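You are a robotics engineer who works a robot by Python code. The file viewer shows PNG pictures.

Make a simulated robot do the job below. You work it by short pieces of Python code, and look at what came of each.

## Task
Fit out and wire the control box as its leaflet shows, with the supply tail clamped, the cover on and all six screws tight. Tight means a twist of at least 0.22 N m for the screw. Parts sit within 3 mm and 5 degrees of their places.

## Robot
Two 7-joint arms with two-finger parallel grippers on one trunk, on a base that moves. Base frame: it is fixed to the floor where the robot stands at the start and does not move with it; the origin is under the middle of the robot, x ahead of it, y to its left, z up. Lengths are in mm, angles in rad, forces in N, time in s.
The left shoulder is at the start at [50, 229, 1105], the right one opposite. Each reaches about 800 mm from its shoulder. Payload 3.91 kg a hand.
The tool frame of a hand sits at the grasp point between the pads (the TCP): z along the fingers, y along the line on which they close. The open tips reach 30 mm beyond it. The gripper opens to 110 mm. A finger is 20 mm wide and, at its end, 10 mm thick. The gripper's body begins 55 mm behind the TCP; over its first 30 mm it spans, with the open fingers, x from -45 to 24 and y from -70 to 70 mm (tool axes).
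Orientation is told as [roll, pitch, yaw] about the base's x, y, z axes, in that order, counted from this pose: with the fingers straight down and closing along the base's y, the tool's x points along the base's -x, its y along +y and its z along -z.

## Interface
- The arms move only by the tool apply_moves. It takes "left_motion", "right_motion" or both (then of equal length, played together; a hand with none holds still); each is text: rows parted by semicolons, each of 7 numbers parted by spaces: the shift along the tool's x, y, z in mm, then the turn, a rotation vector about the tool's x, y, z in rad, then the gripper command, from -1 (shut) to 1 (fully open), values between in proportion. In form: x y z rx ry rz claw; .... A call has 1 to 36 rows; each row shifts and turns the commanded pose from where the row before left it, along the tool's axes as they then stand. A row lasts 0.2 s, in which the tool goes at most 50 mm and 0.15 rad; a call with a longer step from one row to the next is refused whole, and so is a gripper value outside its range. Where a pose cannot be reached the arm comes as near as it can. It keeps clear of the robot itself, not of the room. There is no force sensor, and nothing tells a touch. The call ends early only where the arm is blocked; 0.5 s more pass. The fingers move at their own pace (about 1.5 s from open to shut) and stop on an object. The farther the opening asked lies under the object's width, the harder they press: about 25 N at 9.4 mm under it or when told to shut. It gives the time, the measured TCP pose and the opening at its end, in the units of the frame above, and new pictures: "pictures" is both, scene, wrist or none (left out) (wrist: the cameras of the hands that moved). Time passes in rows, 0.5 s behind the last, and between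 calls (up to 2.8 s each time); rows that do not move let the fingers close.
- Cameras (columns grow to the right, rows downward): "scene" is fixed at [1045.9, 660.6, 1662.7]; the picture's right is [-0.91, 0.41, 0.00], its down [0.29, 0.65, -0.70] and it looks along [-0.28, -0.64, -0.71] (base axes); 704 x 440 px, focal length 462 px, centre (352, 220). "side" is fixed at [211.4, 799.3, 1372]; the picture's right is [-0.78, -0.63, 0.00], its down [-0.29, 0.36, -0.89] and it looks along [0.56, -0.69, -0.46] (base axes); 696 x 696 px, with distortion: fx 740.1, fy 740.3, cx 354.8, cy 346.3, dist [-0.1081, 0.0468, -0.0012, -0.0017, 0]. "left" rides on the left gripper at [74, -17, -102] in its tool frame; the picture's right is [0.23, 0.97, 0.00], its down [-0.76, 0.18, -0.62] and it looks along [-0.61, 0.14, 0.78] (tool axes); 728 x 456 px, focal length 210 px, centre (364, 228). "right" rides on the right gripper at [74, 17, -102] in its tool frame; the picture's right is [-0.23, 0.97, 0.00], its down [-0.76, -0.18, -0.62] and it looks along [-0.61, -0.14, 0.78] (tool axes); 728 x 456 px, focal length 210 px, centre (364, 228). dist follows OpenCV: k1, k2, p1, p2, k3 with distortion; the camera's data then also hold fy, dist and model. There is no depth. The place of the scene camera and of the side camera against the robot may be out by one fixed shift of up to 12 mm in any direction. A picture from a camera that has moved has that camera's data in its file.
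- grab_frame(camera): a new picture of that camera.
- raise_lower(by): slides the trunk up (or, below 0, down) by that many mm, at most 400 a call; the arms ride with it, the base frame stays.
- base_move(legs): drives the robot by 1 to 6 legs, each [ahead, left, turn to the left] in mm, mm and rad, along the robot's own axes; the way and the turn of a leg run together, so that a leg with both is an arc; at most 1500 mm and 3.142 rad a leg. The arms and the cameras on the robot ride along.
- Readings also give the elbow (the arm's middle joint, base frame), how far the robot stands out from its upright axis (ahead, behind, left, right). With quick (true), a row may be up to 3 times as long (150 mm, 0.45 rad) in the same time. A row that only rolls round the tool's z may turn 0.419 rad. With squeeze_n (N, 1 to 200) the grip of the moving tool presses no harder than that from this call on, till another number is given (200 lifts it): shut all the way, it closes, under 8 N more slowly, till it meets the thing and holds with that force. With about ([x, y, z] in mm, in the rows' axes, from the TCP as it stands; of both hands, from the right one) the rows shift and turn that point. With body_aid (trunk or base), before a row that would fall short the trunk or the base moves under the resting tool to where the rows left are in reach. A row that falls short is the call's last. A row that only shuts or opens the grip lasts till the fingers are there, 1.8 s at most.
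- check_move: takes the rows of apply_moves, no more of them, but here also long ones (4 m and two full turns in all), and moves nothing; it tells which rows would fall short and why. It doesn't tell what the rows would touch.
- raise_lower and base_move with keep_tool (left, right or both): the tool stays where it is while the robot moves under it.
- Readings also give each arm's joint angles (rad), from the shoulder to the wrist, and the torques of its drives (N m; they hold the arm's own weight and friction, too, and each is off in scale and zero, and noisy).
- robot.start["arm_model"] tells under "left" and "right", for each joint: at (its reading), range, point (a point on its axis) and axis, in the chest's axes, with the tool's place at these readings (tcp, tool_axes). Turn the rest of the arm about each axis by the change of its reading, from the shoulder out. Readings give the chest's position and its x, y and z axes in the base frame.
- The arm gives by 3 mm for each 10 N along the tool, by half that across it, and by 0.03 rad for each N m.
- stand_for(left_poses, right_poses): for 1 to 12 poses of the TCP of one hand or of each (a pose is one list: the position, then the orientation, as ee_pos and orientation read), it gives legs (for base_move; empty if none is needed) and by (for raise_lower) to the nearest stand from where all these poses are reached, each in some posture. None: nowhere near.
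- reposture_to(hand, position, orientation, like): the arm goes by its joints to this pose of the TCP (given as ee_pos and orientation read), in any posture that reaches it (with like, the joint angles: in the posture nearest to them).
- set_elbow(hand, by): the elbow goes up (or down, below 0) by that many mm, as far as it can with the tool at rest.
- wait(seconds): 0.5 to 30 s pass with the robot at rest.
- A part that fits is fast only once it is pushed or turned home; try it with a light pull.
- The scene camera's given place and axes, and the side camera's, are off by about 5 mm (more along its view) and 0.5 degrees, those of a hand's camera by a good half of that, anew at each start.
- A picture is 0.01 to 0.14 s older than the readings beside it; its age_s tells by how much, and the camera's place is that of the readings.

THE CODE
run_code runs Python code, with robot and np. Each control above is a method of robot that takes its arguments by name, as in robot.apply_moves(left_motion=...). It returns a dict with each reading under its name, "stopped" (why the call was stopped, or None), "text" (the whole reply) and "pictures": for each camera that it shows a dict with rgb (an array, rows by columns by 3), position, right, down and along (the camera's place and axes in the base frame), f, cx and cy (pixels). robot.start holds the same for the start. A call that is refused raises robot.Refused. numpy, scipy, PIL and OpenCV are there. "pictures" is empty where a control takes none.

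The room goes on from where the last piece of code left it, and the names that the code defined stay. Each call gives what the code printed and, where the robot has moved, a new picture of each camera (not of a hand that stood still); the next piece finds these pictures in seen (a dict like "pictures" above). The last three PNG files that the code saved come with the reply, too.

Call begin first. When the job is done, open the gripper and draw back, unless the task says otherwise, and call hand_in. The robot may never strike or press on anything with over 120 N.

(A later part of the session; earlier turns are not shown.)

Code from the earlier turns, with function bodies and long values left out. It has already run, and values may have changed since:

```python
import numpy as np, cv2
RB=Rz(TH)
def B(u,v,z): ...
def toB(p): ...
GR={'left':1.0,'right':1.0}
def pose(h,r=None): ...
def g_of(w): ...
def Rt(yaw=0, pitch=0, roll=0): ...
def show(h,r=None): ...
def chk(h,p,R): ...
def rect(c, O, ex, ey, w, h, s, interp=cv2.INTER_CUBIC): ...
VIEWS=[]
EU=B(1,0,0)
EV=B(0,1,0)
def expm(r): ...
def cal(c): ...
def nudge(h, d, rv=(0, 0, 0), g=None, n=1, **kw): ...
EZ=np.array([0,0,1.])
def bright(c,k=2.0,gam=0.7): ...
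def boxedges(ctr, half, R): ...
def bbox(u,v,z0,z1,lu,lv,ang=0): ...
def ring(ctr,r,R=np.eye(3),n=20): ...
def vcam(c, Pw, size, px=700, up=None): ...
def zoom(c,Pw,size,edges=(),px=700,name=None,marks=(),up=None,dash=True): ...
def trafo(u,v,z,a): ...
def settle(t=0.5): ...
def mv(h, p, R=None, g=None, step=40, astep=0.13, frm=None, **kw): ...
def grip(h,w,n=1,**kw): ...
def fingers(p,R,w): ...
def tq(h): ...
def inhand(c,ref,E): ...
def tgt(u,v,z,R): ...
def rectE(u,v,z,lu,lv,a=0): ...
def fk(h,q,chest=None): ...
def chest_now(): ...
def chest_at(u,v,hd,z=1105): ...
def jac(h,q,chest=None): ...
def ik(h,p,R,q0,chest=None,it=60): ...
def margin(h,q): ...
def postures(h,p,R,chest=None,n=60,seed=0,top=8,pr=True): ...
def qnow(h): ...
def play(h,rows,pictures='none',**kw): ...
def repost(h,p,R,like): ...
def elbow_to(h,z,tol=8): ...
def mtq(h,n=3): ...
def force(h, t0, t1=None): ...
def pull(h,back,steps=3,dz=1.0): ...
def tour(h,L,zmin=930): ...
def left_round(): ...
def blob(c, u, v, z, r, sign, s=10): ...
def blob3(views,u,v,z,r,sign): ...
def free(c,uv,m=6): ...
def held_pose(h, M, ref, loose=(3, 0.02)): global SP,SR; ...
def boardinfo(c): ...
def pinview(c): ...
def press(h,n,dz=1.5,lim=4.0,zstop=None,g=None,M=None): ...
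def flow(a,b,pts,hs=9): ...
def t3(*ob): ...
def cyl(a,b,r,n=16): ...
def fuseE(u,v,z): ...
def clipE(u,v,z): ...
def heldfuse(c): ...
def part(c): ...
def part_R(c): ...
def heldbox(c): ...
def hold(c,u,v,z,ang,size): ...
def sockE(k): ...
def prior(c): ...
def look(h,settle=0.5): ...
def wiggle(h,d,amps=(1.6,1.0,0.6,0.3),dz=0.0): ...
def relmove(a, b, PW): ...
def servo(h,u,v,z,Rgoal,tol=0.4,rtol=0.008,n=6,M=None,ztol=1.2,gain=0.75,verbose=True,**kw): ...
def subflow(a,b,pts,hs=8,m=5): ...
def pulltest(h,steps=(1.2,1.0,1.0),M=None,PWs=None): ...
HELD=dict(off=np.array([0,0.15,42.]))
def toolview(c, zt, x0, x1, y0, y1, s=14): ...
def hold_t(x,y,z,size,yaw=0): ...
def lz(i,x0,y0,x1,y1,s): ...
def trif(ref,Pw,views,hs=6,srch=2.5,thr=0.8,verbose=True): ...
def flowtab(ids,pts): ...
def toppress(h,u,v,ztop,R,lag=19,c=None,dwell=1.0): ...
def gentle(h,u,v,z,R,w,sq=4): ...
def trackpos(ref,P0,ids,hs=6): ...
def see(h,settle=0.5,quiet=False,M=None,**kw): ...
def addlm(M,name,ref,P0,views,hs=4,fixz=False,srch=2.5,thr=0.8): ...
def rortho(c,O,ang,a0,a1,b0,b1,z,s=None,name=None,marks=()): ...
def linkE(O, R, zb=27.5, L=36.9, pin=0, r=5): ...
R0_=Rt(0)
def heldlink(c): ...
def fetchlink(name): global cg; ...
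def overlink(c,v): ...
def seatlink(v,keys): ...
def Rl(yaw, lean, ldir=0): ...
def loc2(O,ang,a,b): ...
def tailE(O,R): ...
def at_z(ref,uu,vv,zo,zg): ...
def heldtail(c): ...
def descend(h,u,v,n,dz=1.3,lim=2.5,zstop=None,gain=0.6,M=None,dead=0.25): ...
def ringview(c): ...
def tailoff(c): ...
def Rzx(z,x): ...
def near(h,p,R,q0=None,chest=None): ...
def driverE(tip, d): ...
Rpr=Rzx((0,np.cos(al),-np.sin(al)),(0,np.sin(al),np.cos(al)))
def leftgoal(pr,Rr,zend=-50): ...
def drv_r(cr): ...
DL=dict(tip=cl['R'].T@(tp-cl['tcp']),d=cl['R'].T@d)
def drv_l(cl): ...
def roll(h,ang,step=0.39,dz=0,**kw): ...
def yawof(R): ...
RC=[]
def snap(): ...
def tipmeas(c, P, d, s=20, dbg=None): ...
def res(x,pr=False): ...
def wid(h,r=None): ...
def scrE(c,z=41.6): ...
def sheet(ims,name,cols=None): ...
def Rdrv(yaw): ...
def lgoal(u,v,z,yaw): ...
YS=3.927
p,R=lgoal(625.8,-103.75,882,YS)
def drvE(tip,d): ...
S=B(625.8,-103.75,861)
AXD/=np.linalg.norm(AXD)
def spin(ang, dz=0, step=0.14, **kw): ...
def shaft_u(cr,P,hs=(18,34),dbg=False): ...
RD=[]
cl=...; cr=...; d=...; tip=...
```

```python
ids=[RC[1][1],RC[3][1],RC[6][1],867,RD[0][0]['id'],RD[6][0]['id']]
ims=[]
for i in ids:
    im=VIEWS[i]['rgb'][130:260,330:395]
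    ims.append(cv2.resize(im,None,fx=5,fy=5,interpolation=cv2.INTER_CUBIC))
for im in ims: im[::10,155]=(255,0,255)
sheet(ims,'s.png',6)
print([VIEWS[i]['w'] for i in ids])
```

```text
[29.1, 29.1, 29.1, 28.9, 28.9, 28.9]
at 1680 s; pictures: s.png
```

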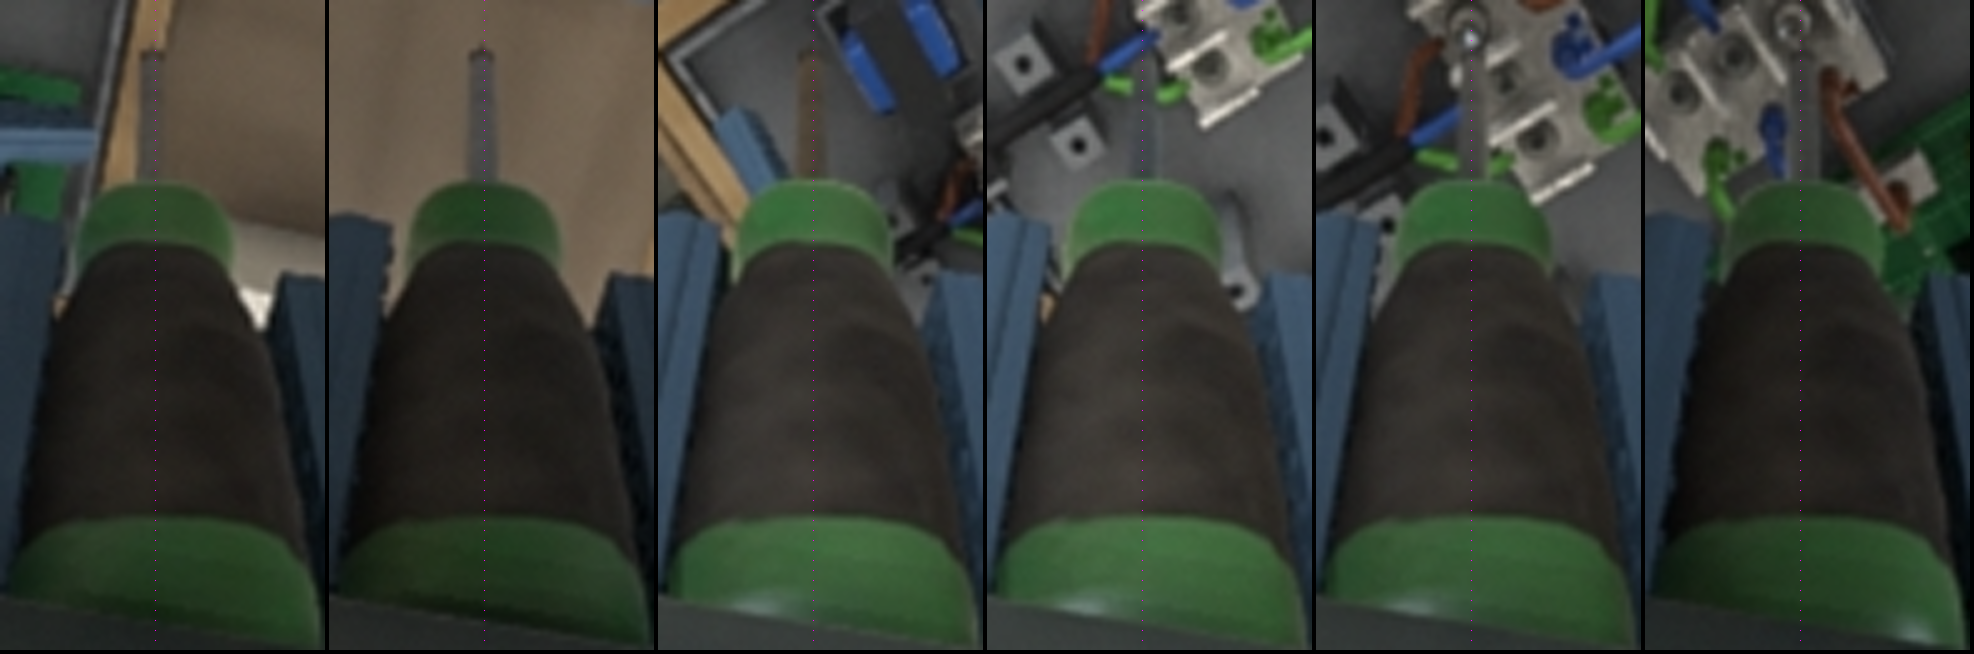

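```python
DL['tip']=np.array([-0.3,-1.5,156.0]); DLV=np.array([-0.32,-1.0,156.0])
AXD=DL['tip']+np.array([0,0,190.]); AXD/=np.linalg.norm(AXD)
def ltip(cl): return toB(cl['tcp']+cl['R']@DLV)
def ltilt(cl): return (RB.T@cl['R']@AXD)[:2]
def lservo(u,v,z,tol=0.35,ztol=0.7,n=7,gain=0.7,M=None):
    for it in range(n):
        cl=see('left',quiet=True,M=M); e=np.array([u,v,z])-ltip(cl); tl=ltilt(cl)
        if np.hypot(*e[:2])<tol and abs(e[2])<ztol: break
        if it==n-1: break
        dd=np.where(abs(e)>2,e-np.sign(e)*2*(1-gain),e*gain)
        if abs(e[2])<ztol*0.6: dd[2]=0
        nudge('left',dd,n=2)
    print('lservo it',it,'err',np.round(e,2),'tilt',np.round(tl,4),cl['info'])
    return cl
def t7(n=4):
    a=[]
    for i in range(n):
        settle(0.5); a.append(tq('left').copy())
    return np.mean(a,0),np.std(a,0)
spin(-(3*np.pi/2+0.39))
show('left')
cl=lservo(625.8,-103.75,866)
cr=see('right')
print(t7(6))
def pair(cr,cl,S,size=36,px=640):
    tip=cl['tcp']+cl['R']@DLV
    return [zoom(bright(cal(k['id']),1.3,0.85),S+[0,0,5],size,[drvE(tip,EZ),ring(S,4.3)],px,up=EZ if k is cr else None) for k in (cr,cl)]
sheet(pair(cr,cl,S),'s.png',2)
```

```text
left uvz [ 627.9 -101.1 1035.9] ori [ 0.002  0.002 -1.972] w 28.9 q [ 2.32  0.1  -2.1   1.58 -0.78  1.24  2.31] el [ 497.  151. 1308.] t 1688.1 stop None
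lservo it 2 err [-0.1   0.03 -0.32] tilt [-0.002   0.0021] lm 16/18 med 0.17 dev [-1.23  0.45  0.23]
view 887 tcp [ 625.13 -175.91  935.58] ori [-0.0042  1.0675 -1.5734] w 69.3 lm 11/11 med 0.13 dev [-0.94  0.26 -0.02]
(array([11.875     ,  2.05333333,  3.60666667, -3.965     ,  0.07666667,  0.28333333, -0.06666667]), array([0.2734197 , 0.16438437, 0.09775252, 0.10657548, 0.02687419, 0.01972027, 0.03496029]))
at 1695 s; pictures: scene, left, side, s.png
```

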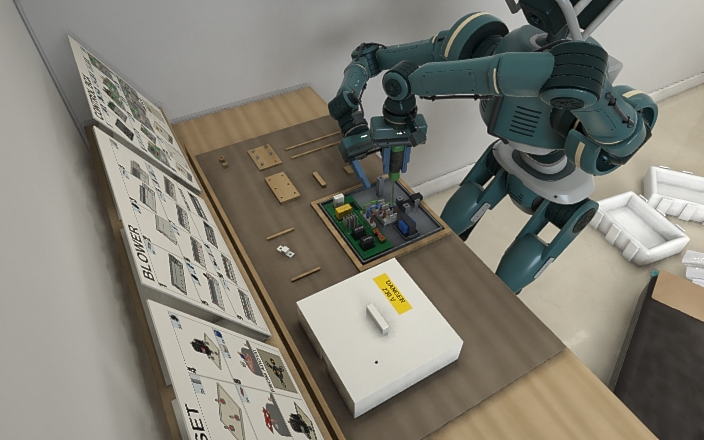

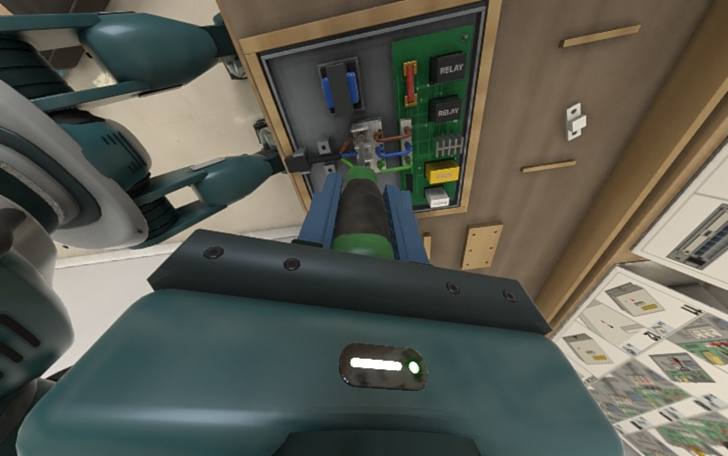

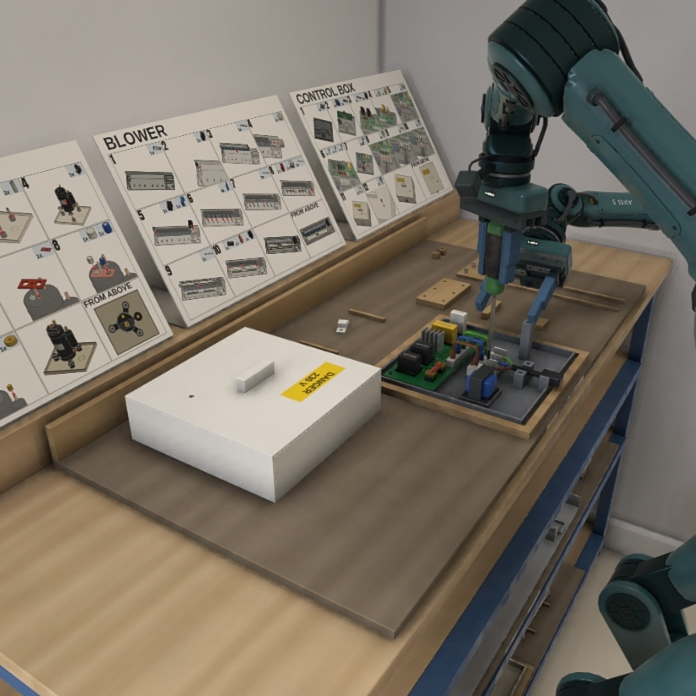

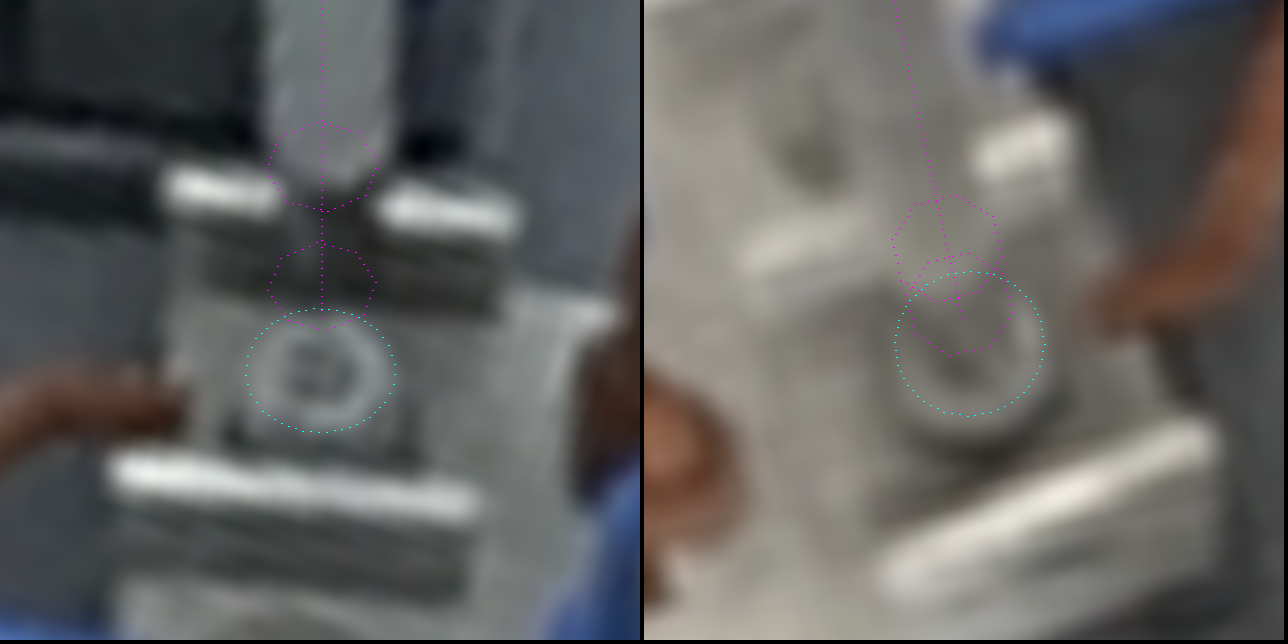

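```python
def kz(): 
    p,R=pose('left'); return toB(p+R@DL['tip'])
ZC={}
def ldown(u,v,n=10,dz=1.2,lim=3.0,corr=True,M=None,verbose=True):
    cl=see('left',quiet=True,M=M); z0=(ltip(cl)[2]+kz()[2])/2; ZC['cmd']=z0; ZC['t0']=tq('left').copy()
    for i in range(n):
        t=ltip(cl); lag=(t[2]+kz()[2])/2-ZC['cmd']
        e=np.array([u,v])-t[:2]
        dd=np.where(abs(e)>0.3,np.clip(e*0.6,-0.8,0.8),0) if (corr and lag<1.0) else np.zeros(2)
        nudge('left',(dd[0],dd[1],-dz)); ZC['cmd']-=dz
        cl=see('left',quiet=True,M=M); t=ltip(cl); lag=(t[2]+kz()[2])/2-ZC['cmd']
        if verbose: print('cmd %.1f lag %.1f'%(ZC['cmd'],lag),'vis',np.round(t,2),'kz %.2f'%kz()[2],'F',np.round(force('left',ZC['t0'])[:3],1),'t7',tq('left')[6])
        if lag>lim: break
    return cl
cl=ldown(625.8,-103.75,n=11,lim=3.0)
cr=see('right')
sheet(pair(cr,cl,S),'s.png',2)
```

```text
cmd 864.8 lag 0.1 vis [ 626.13 -103.72  865.82] kz 863.99 F [-2.3  3.1  3.1] t7 0.0
cmd 863.6 lag 0.5 vis [ 625.38 -103.23  864.19] kz 863.99 F [ 0.3 -0.9 -0.4] t7 -0.05
cmd 862.4 lag -0.3 vis [ 626.26 -103.68  862.75] kz 861.39 F [0.9 0.1 0.1] t7 -0.05
cmd 861.2 lag -0.2 vis [ 626.3  -103.73  861.42] kz 860.49 F [ 0.8  0.5 -0. ] t7 -0.1
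cmd 860.0 lag 0.1 vis [ 625.54 -103.98  860.33] kz 859.89 F [ 1.2 -0.4  0.2] t7 -0.07
cmd 858.8 lag -0.0 vis [ 625.45 -103.97  859.03] kz 858.49 F [ 1.8 -0.3 -0.3] t7 -0.06
cmd 857.6 lag 0.8 vis [ 625.26 -104.26  858.58] kz 858.10 F [-0.2 -0.8  1.9] t7 -0.03
cmd 856.4 lag 2.1 vis [ 625.28 -104.25  858.57] kz 858.30 F [ 1.7 -0.1  2.8] t7 -0.07
cmd 855.2 lag 3.2 vis [ 625.24 -104.27  858.53] kz 858.29 F [1.1 0.  5.2] t7 -0.06
view 898 tcp [ 624.92 -175.96  935.73] ori [-0.0045  1.0677 -1.5735] w 69.3 lm 12/13 med 0.15 dev [-0.87  0.16  0.02]
at 1705 s; pictures: scene, left, side, s.png
```

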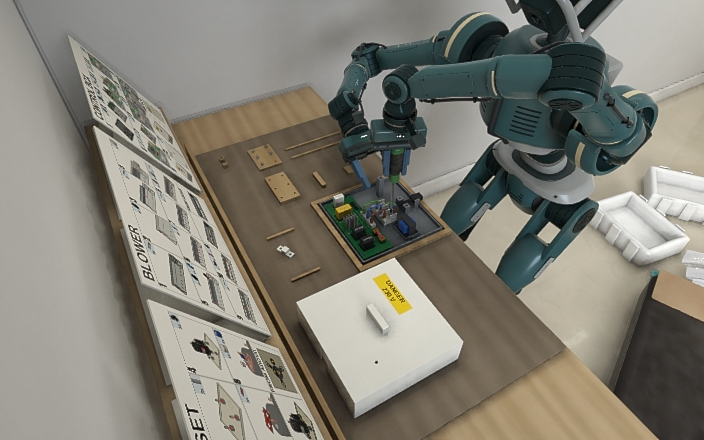

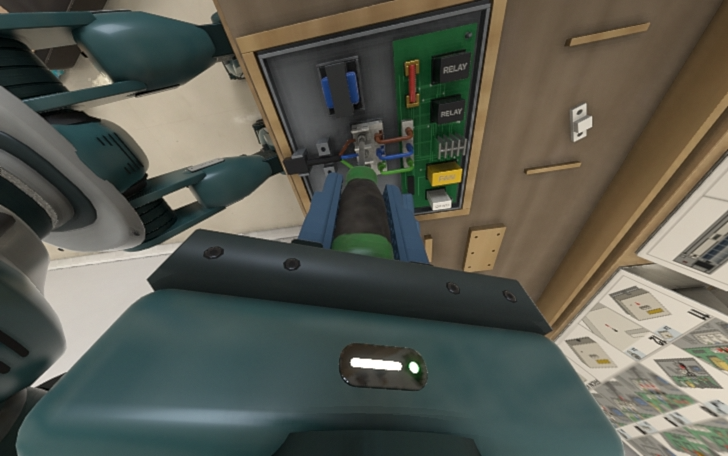

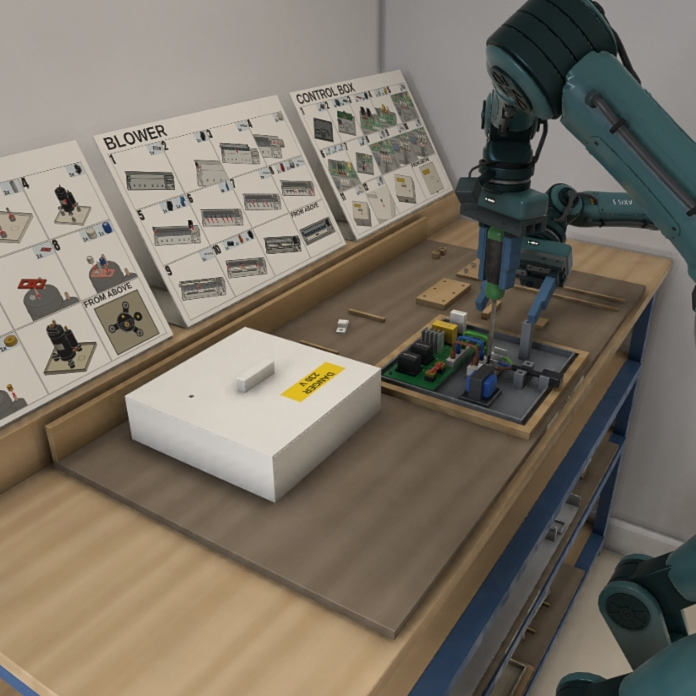

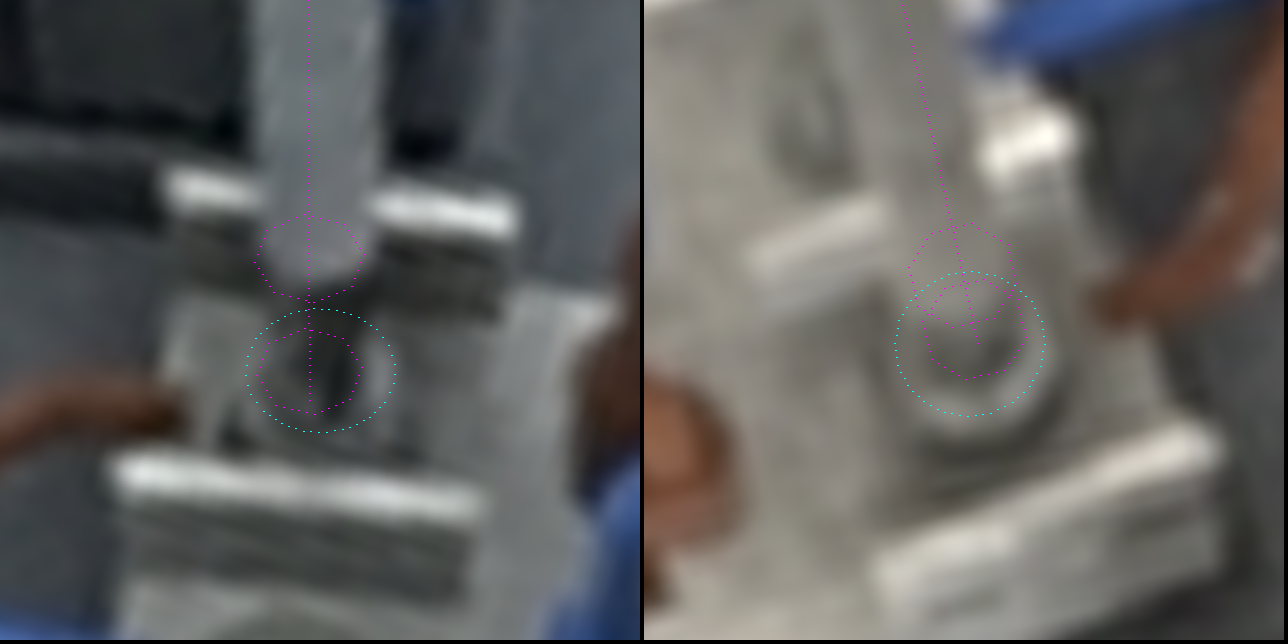

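```python
LOG=[]
def lstat(tag='',n=2,M=None,rv=False):
    cl=see('left',quiet=True,M=M); t=ltip(cl); a=[tq('left').copy()]
    for i in range(n-1):
        settle(0.5); a.append(tq('left').copy())
    a=np.mean(a,0); yw=yawof(cl['R']); q7=qnow('left')[6]
    if q7>0 and yw<-1: yw+=2*np.pi
    rec=dict(tag=tag,id=cl['id'],yaw=yw,t=t,k=kz(),t7=a[6],q7=q7,cmd=ZC['cmd'],w=wid('left'))
    if rv: rec['rid']=see('right',quiet=True,M=M)['id']
    LOG.append(rec)
    print(tag,'yaw %.2f q7 %.2f'%(yw,q7),'vis',np.round(t,2),'kz %.2f'%rec['k'][2],'lag %.1f'%((t[2]+rec['k'][2])/2-ZC['cmd']),'t7 %.3f'%a[6],'w',rec['w'])
    return rec
nudge('left',(0,0,-1.5)); ZC['cmd']-=1.5
r0=lstat('s1',rv=True); RR=[r0]
for k in range(6):
    spin(np.pi/8); RR.append(lstat('s1',rv=True))
sheet([zoom(bright(cal(r['rid']),1.5,0.85),S+[0,0,3],24,[ring(S,4.3)],480,up=EZ) for r in RR],'s.png',4)
```

```text
s1 yaw 4.32 q7 2.34 vis [ 625.26 -104.28  858.43] kz 858.30 lag 4.7 t7 -0.060 w 28.9
s1 yaw 3.92 q7 1.99 vis [ 625.19 -104.    858.49] kz 857.89 lag 4.5 t7 -0.080 w 28.9
s1 yaw 3.53 q7 1.64 vis [ 625.24 -103.65  858.59] kz 858.20 lag 4.7 t7 -0.130 w 28.9
s1 yaw 3.14 q7 1.28 vis [ 625.34 -103.46  857.67] kz 857.10 lag 3.7 t7 -0.065 w 28.9
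s1 yaw 2.75 q7 0.91 vis [ 625.55 -103.37  857.41] kz 856.62 lag 3.3 t7 -0.080 w 28.9
s1 yaw 2.35 q7 0.54 vis [ 625.8  -103.37  857.47] kz 857.50 lag 3.8 t7 -0.120 w 28.9
s1 yaw 1.97 q7 0.17 vis [ 626.02 -103.46  857.42] kz 857.51 lag 3.8 t7 -0.090 w 28.9
at 1721 s; pictures: scene, left, side, s.png
```

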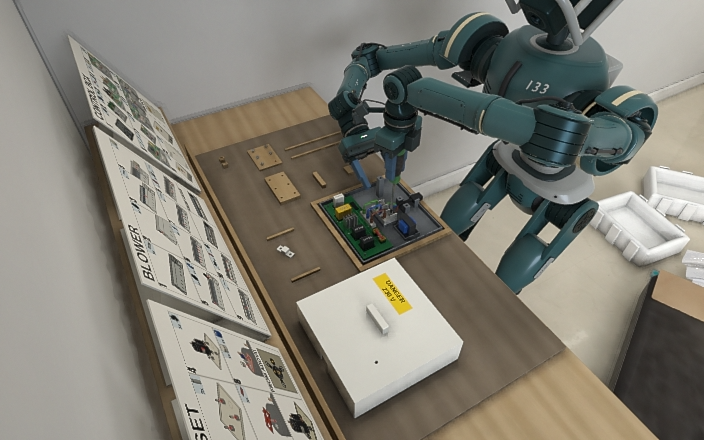

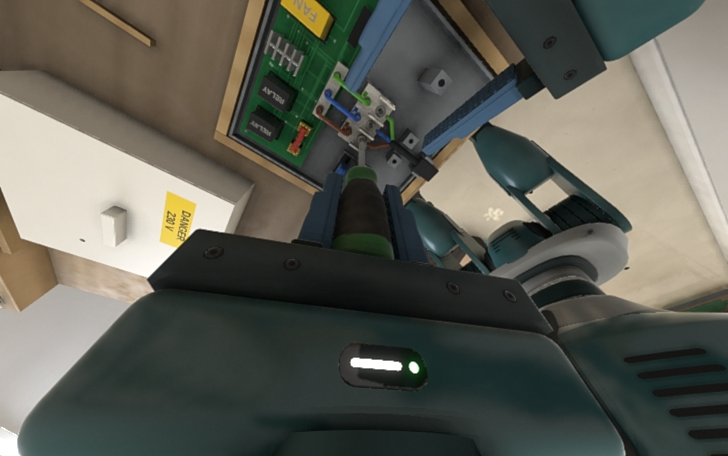

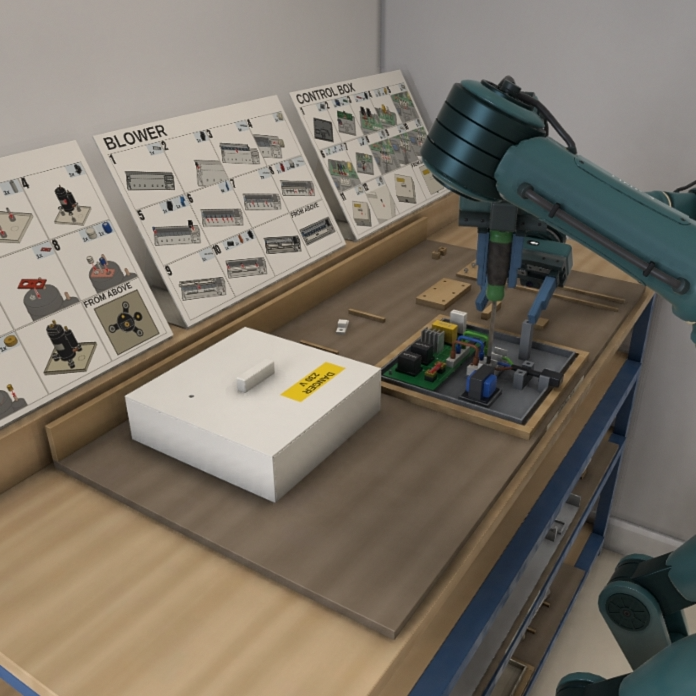

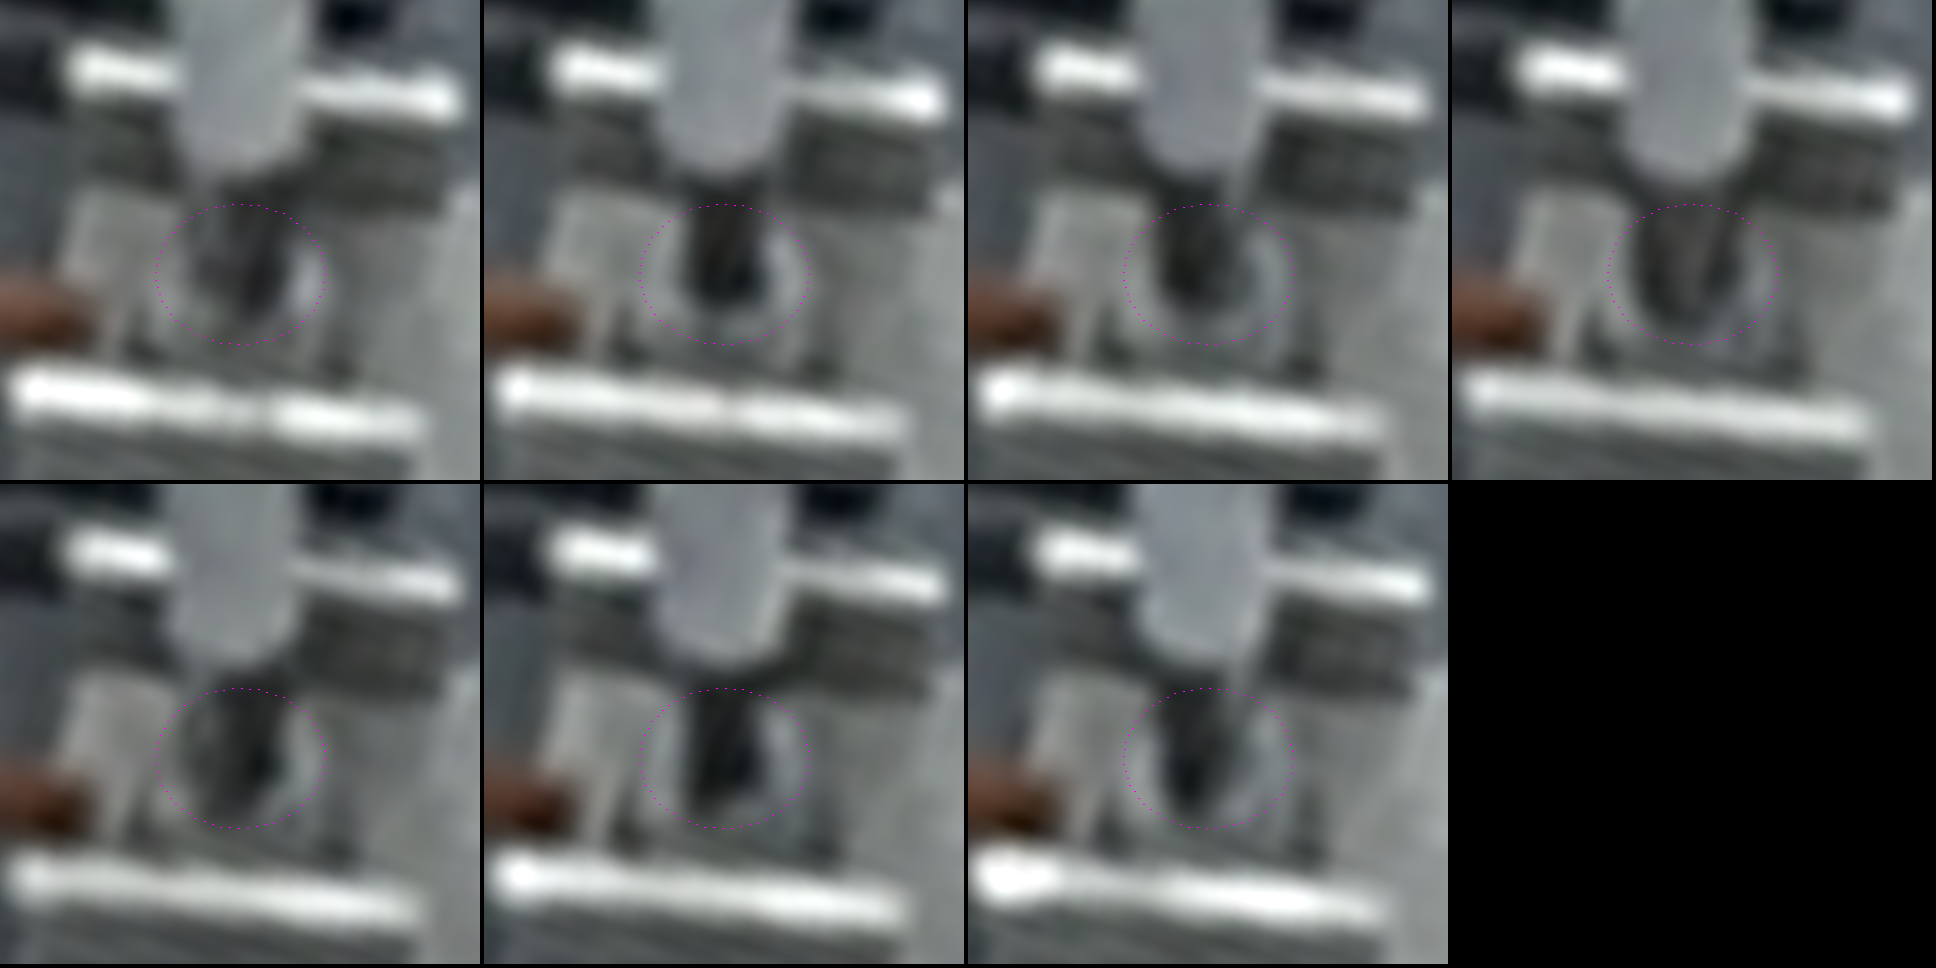

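```python
nudge('left',(0,0,-1.0)); ZC['cmd']-=1.0
RR=[]
for k in range(7):
    spin(np.pi/8); r=lstat('s1',rv=True); RR.append(r)
    if r['t7']<-0.3: break
sheet([zoom(bright(cal(r['rid']),1.5,0.85),S+[0,0,3],24,[ring(S,4.3)],480,up=EZ) for r in RR],'s.png',4)
```

```text
s1 yaw 1.57 q7 -0.21 vis [ 626.23 -103.66  857.32] kz 856.31 lag 4.1 t7 -0.090 w 28.9
s1 yaw 1.18 q7 -0.59 vis [ 626.36 -103.94  857.4 ] kz 856.21 lag 4.1 t7 -0.130 w 28.9
s1 yaw 0.78 q7 -0.98 vis [ 626.36 -104.21  857.3 ] kz 855.51 lag 3.7 t7 -0.060 w 28.9
s1 yaw 0.39 q7 -1.36 vis [ 626.22 -104.39  857.25] kz 856.40 lag 4.1 t7 -0.060 w 28.9
s1 yaw -0.00 q7 -1.75 vis [ 625.96 -104.54  857.3 ] kz 857.00 lag 4.5 t7 -0.020 w 28.9
s1 yaw -0.40 q7 -2.13 vis [ 625.77 -104.7   857.13] kz 856.80 lag 4.3 t7 -0.085 w 28.9
s1 yaw -0.79 q7 -2.53 vis [ 625.61 -104.62  857.22] kz 856.00 lag 3.9 t7 -0.060 w 28.9
at 1739 s; pictures: scene, left, side, s.png
```

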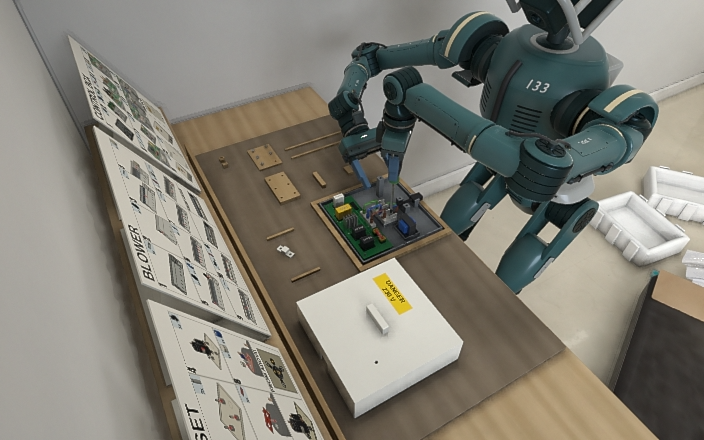

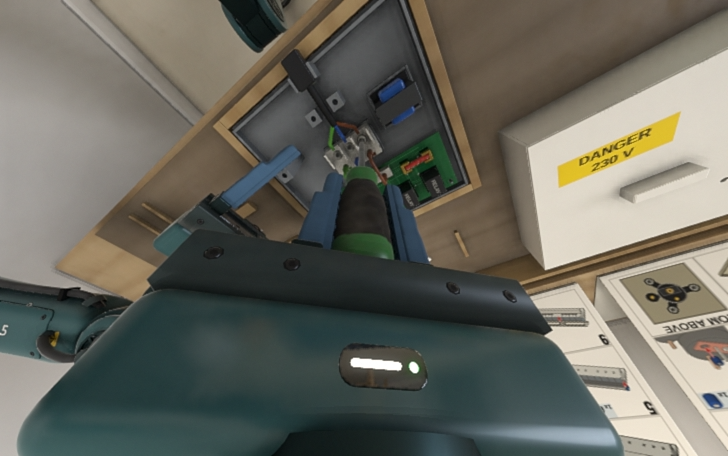

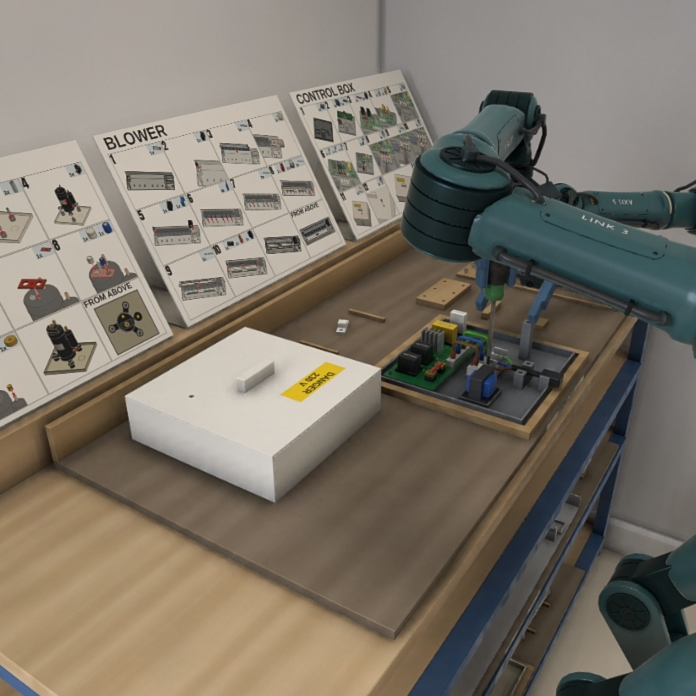

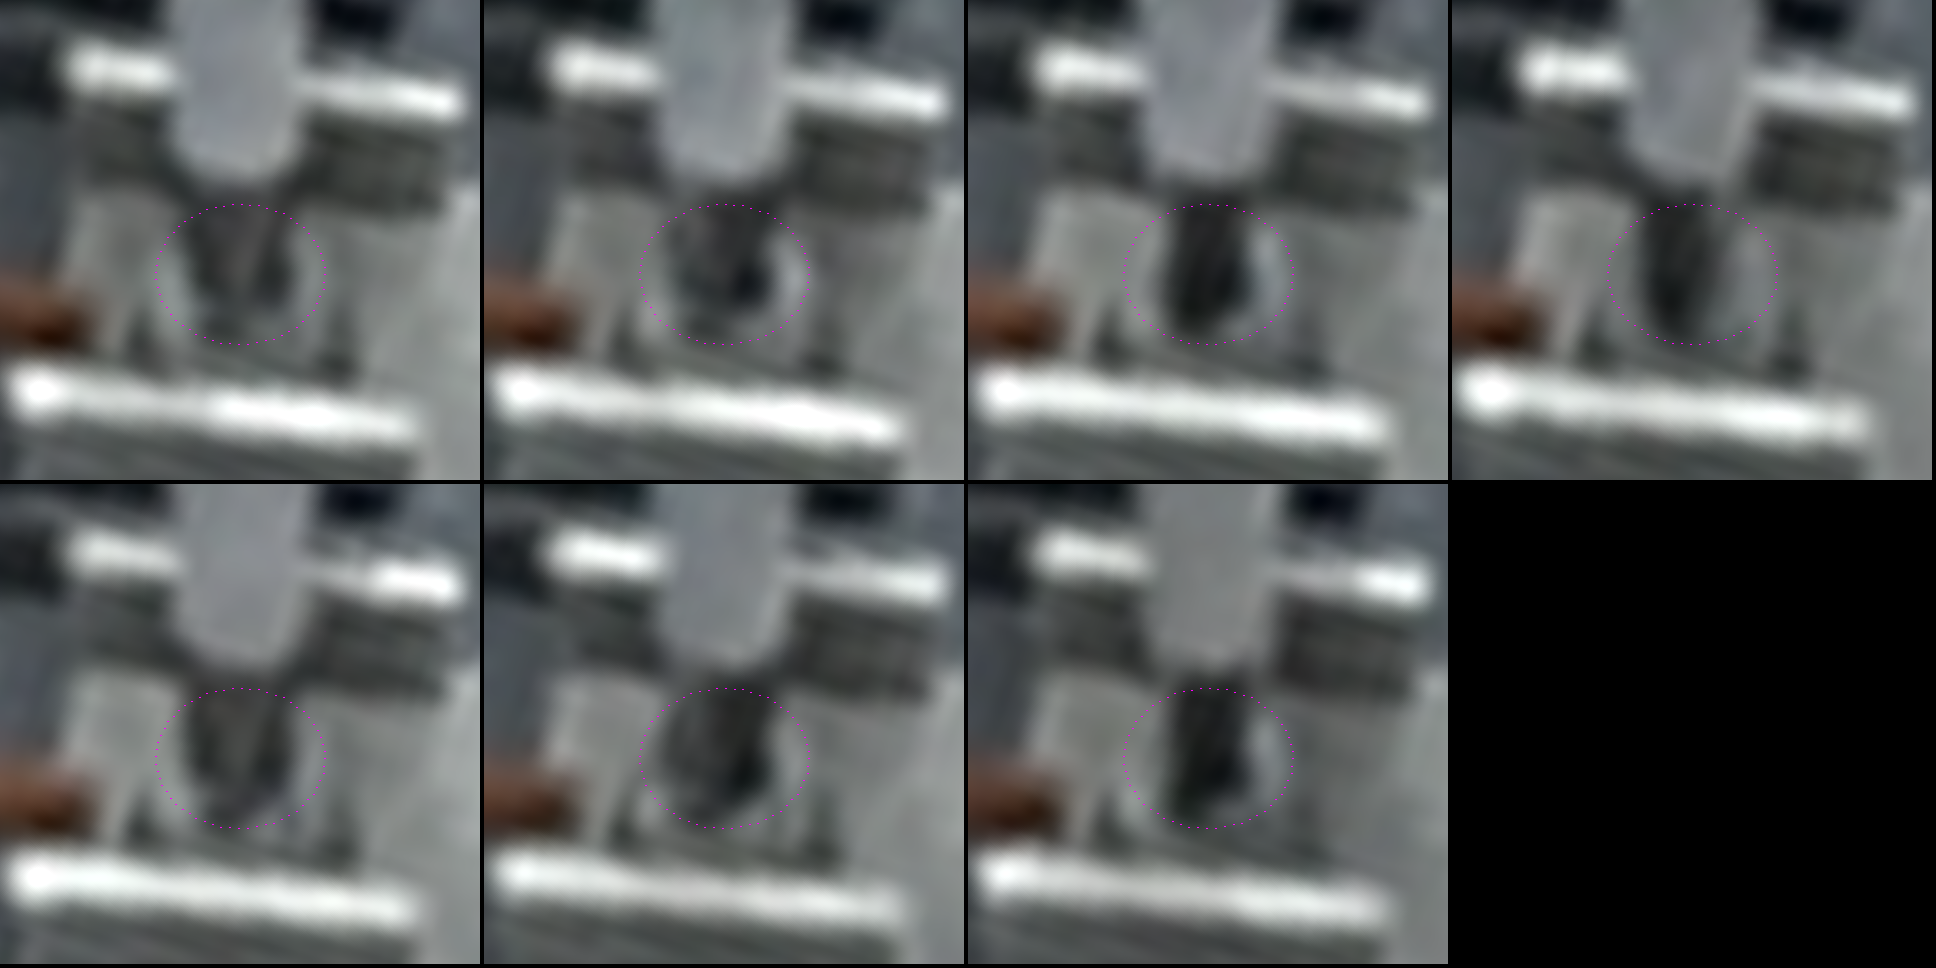

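```python
nudge('left',(0,0,5),n=2); r=lstat('lift')
nudge('left',(0,0,12),n=3); r=lstat('lift',rv=True)
def avgview(h,n=4,M=None):
    cs=[see(h,quiet=True,M=M) for i in range(n)]
    return cs
def headim(ids,u,v,z,half=8,s=36):
    ims=[rect(cal(i),B(u+half,v+half,z),-EV,-EU,2*half,2*half,s).astype(np.float32) for i in ids]
    im=np.mean(ims,0); lo,hi=np.percentile(im,1),np.percentile(im,97)
    return np.clip((im-lo)/(hi-lo)*255,0,255).astype(np.uint8)
cs=avgview('right',3)
sheet([headim([866,869,887],625.8,-103.75,861),headim([k['id'] for k in cs]+[r['rid']],625.8,-103.75,861)],'s.png',2)
```

```text
lift yaw -0.79 q7 -2.53 vis [ 626.39 -103.6   859.07] kz 858.40 lag 6.1 t7 -0.015 w 28.9
lift yaw -0.79 q7 -2.53 vis [ 624.96 -103.41  870.56] kz 869.49 lag 17.3 t7 -0.065 w 28.9
at 1745 s; pictures: scene, left, side, s.png
```

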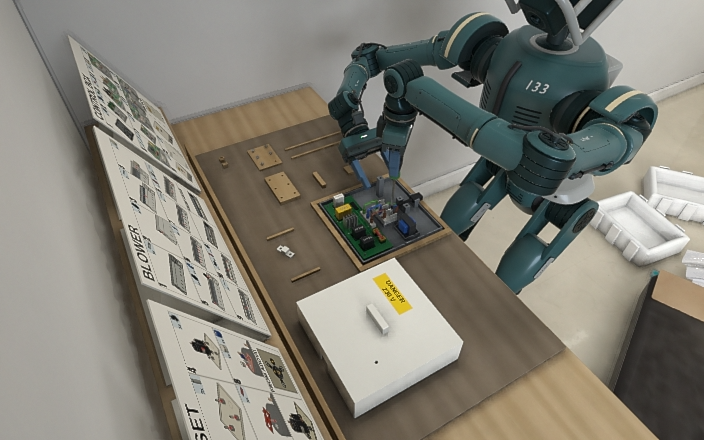

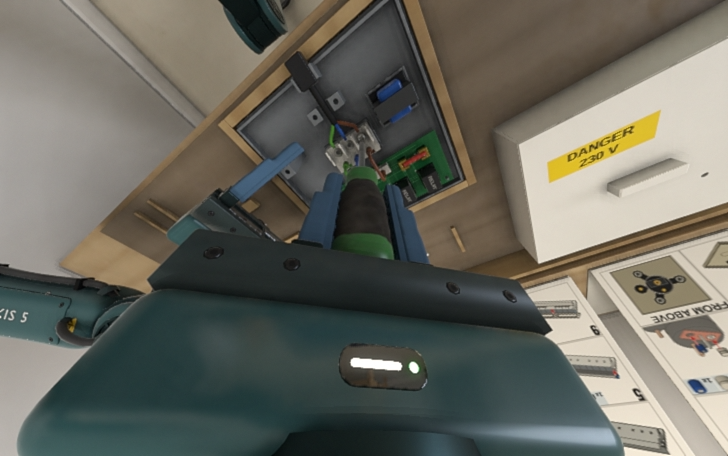

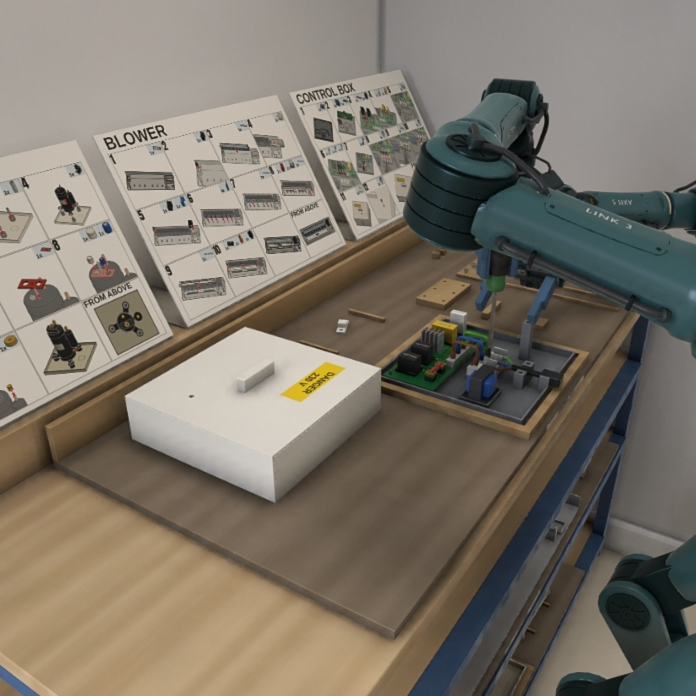

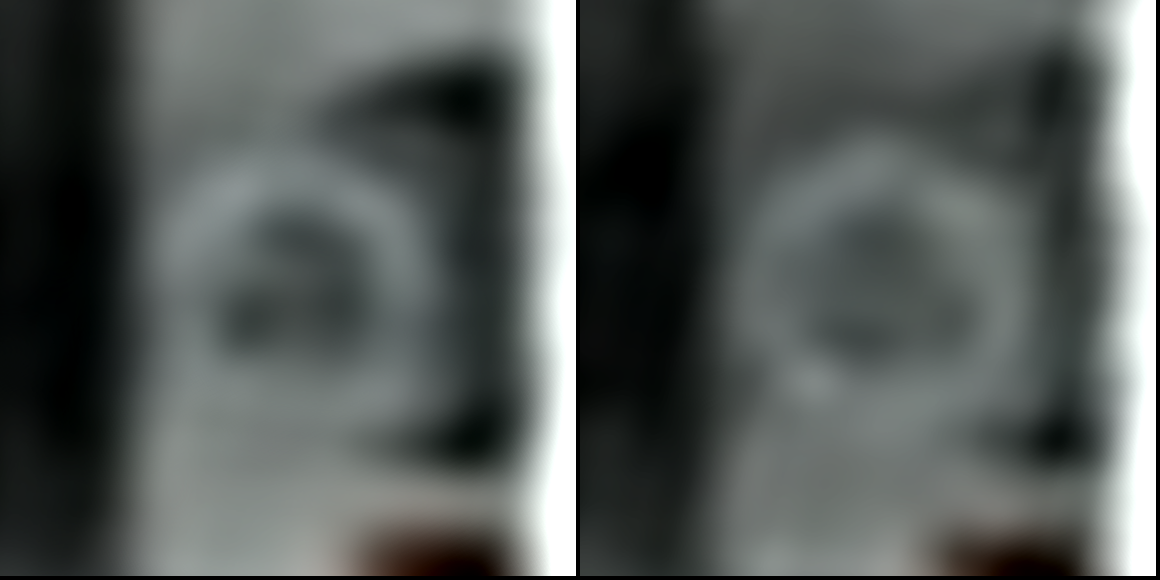

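```python
spin(-3*np.pi/2)
cl=lservo(625.8,-103.9,863.5)
cl=ldown(625.8,-103.9,n=11,lim=4.2,dz=1.4)
r=lstat('s1b')
for k in range(6):
    spin(np.pi/4); r=lstat('s1b')
    if r['t7']<-0.3: break
```

```text
lservo it 6 err [ 0.04  1.07 -0.07] tilt [-0.0016  0.0025] lm 18/18 med 0.16 dev [-0.74  0.52  0.17]
cmd 861.6 lag -0.4 vis [ 625.91 -104.79  861.97] kz 860.60 F [-0.7  0.9  1.7] t7 -0.12
cmd 860.2 lag 1.1 vis [ 626.13 -103.15  861.54] kz 861.20 F [-0.2  1.7  1.4] t7 -0.09
cmd 858.8 lag 1.5 vis [ 626.2  -103.15  860.07] kz 860.60 F [-0.5  2.   0.7] t7 -0.07
cmd 857.4 lag 1.5 vis [ 625.45 -103.39  858.58] kz 859.30 F [ 0.2 -3.3  0.2] t7 -0.03
cmd 856.0 lag 2.7 vis [ 625.33 -103.5   858.38] kz 859.10 F [ 0.5 -0.2  3.5] t7 -0.11
cmd 854.6 lag 1.6 vis [ 625.11 -103.72  856.95] kz 855.50 F [ 0.6 -2.1  4.2] t7 -0.14
cmd 853.2 lag 3.0 vis [ 625.13 -103.7   856.9 ] kz 855.50 F [-1.5 -0.5  5.9] t7 -0.11
cmd 851.8 lag 4.3 vis [ 625.14 -103.71  856.84] kz 855.50 F [-1.4  1.3 10.4] t7 -0.06
s1b yaw 3.92 q7 1.96 vis [ 625.14 -103.71  856.82] kz 855.50 lag 4.3 t7 -0.025 w 28.9
s1b yaw 3.14 q7 1.27 vis [ 625.59 -103.34  856.87] kz 856.21 lag 4.7 t7 -0.075 w 28.9
s1b yaw 2.35 q7 0.52 vis [ 626.06 -103.36  856.91] kz 855.80 lag 4.5 t7 -0.075 w 28.9
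s1b yaw 1.57 q7 -0.22 vis [ 626.48 -103.78  856.67] kz 855.13 lag 4.1 t7 -0.095 w 28.9
s1b yaw 0.78 q7 -0.99 vis [ 626.4  -104.37  856.71] kz 856.31 lag 4.7 t7 -0.085 w 28.9
s1b yaw -0.01 q7 -1.76 vis [ 625.86 -104.7   856.75] kz 856.21 lag 4.6 t7 -0.115 w 28.9
s1b yaw -0.79 q7 -2.53 vis [ 625.49 -104.68  856.45] kz 855.31 lag 4.0 t7 -0.085 w 28.9
at 1784 s; pictures: scene, left, side
```

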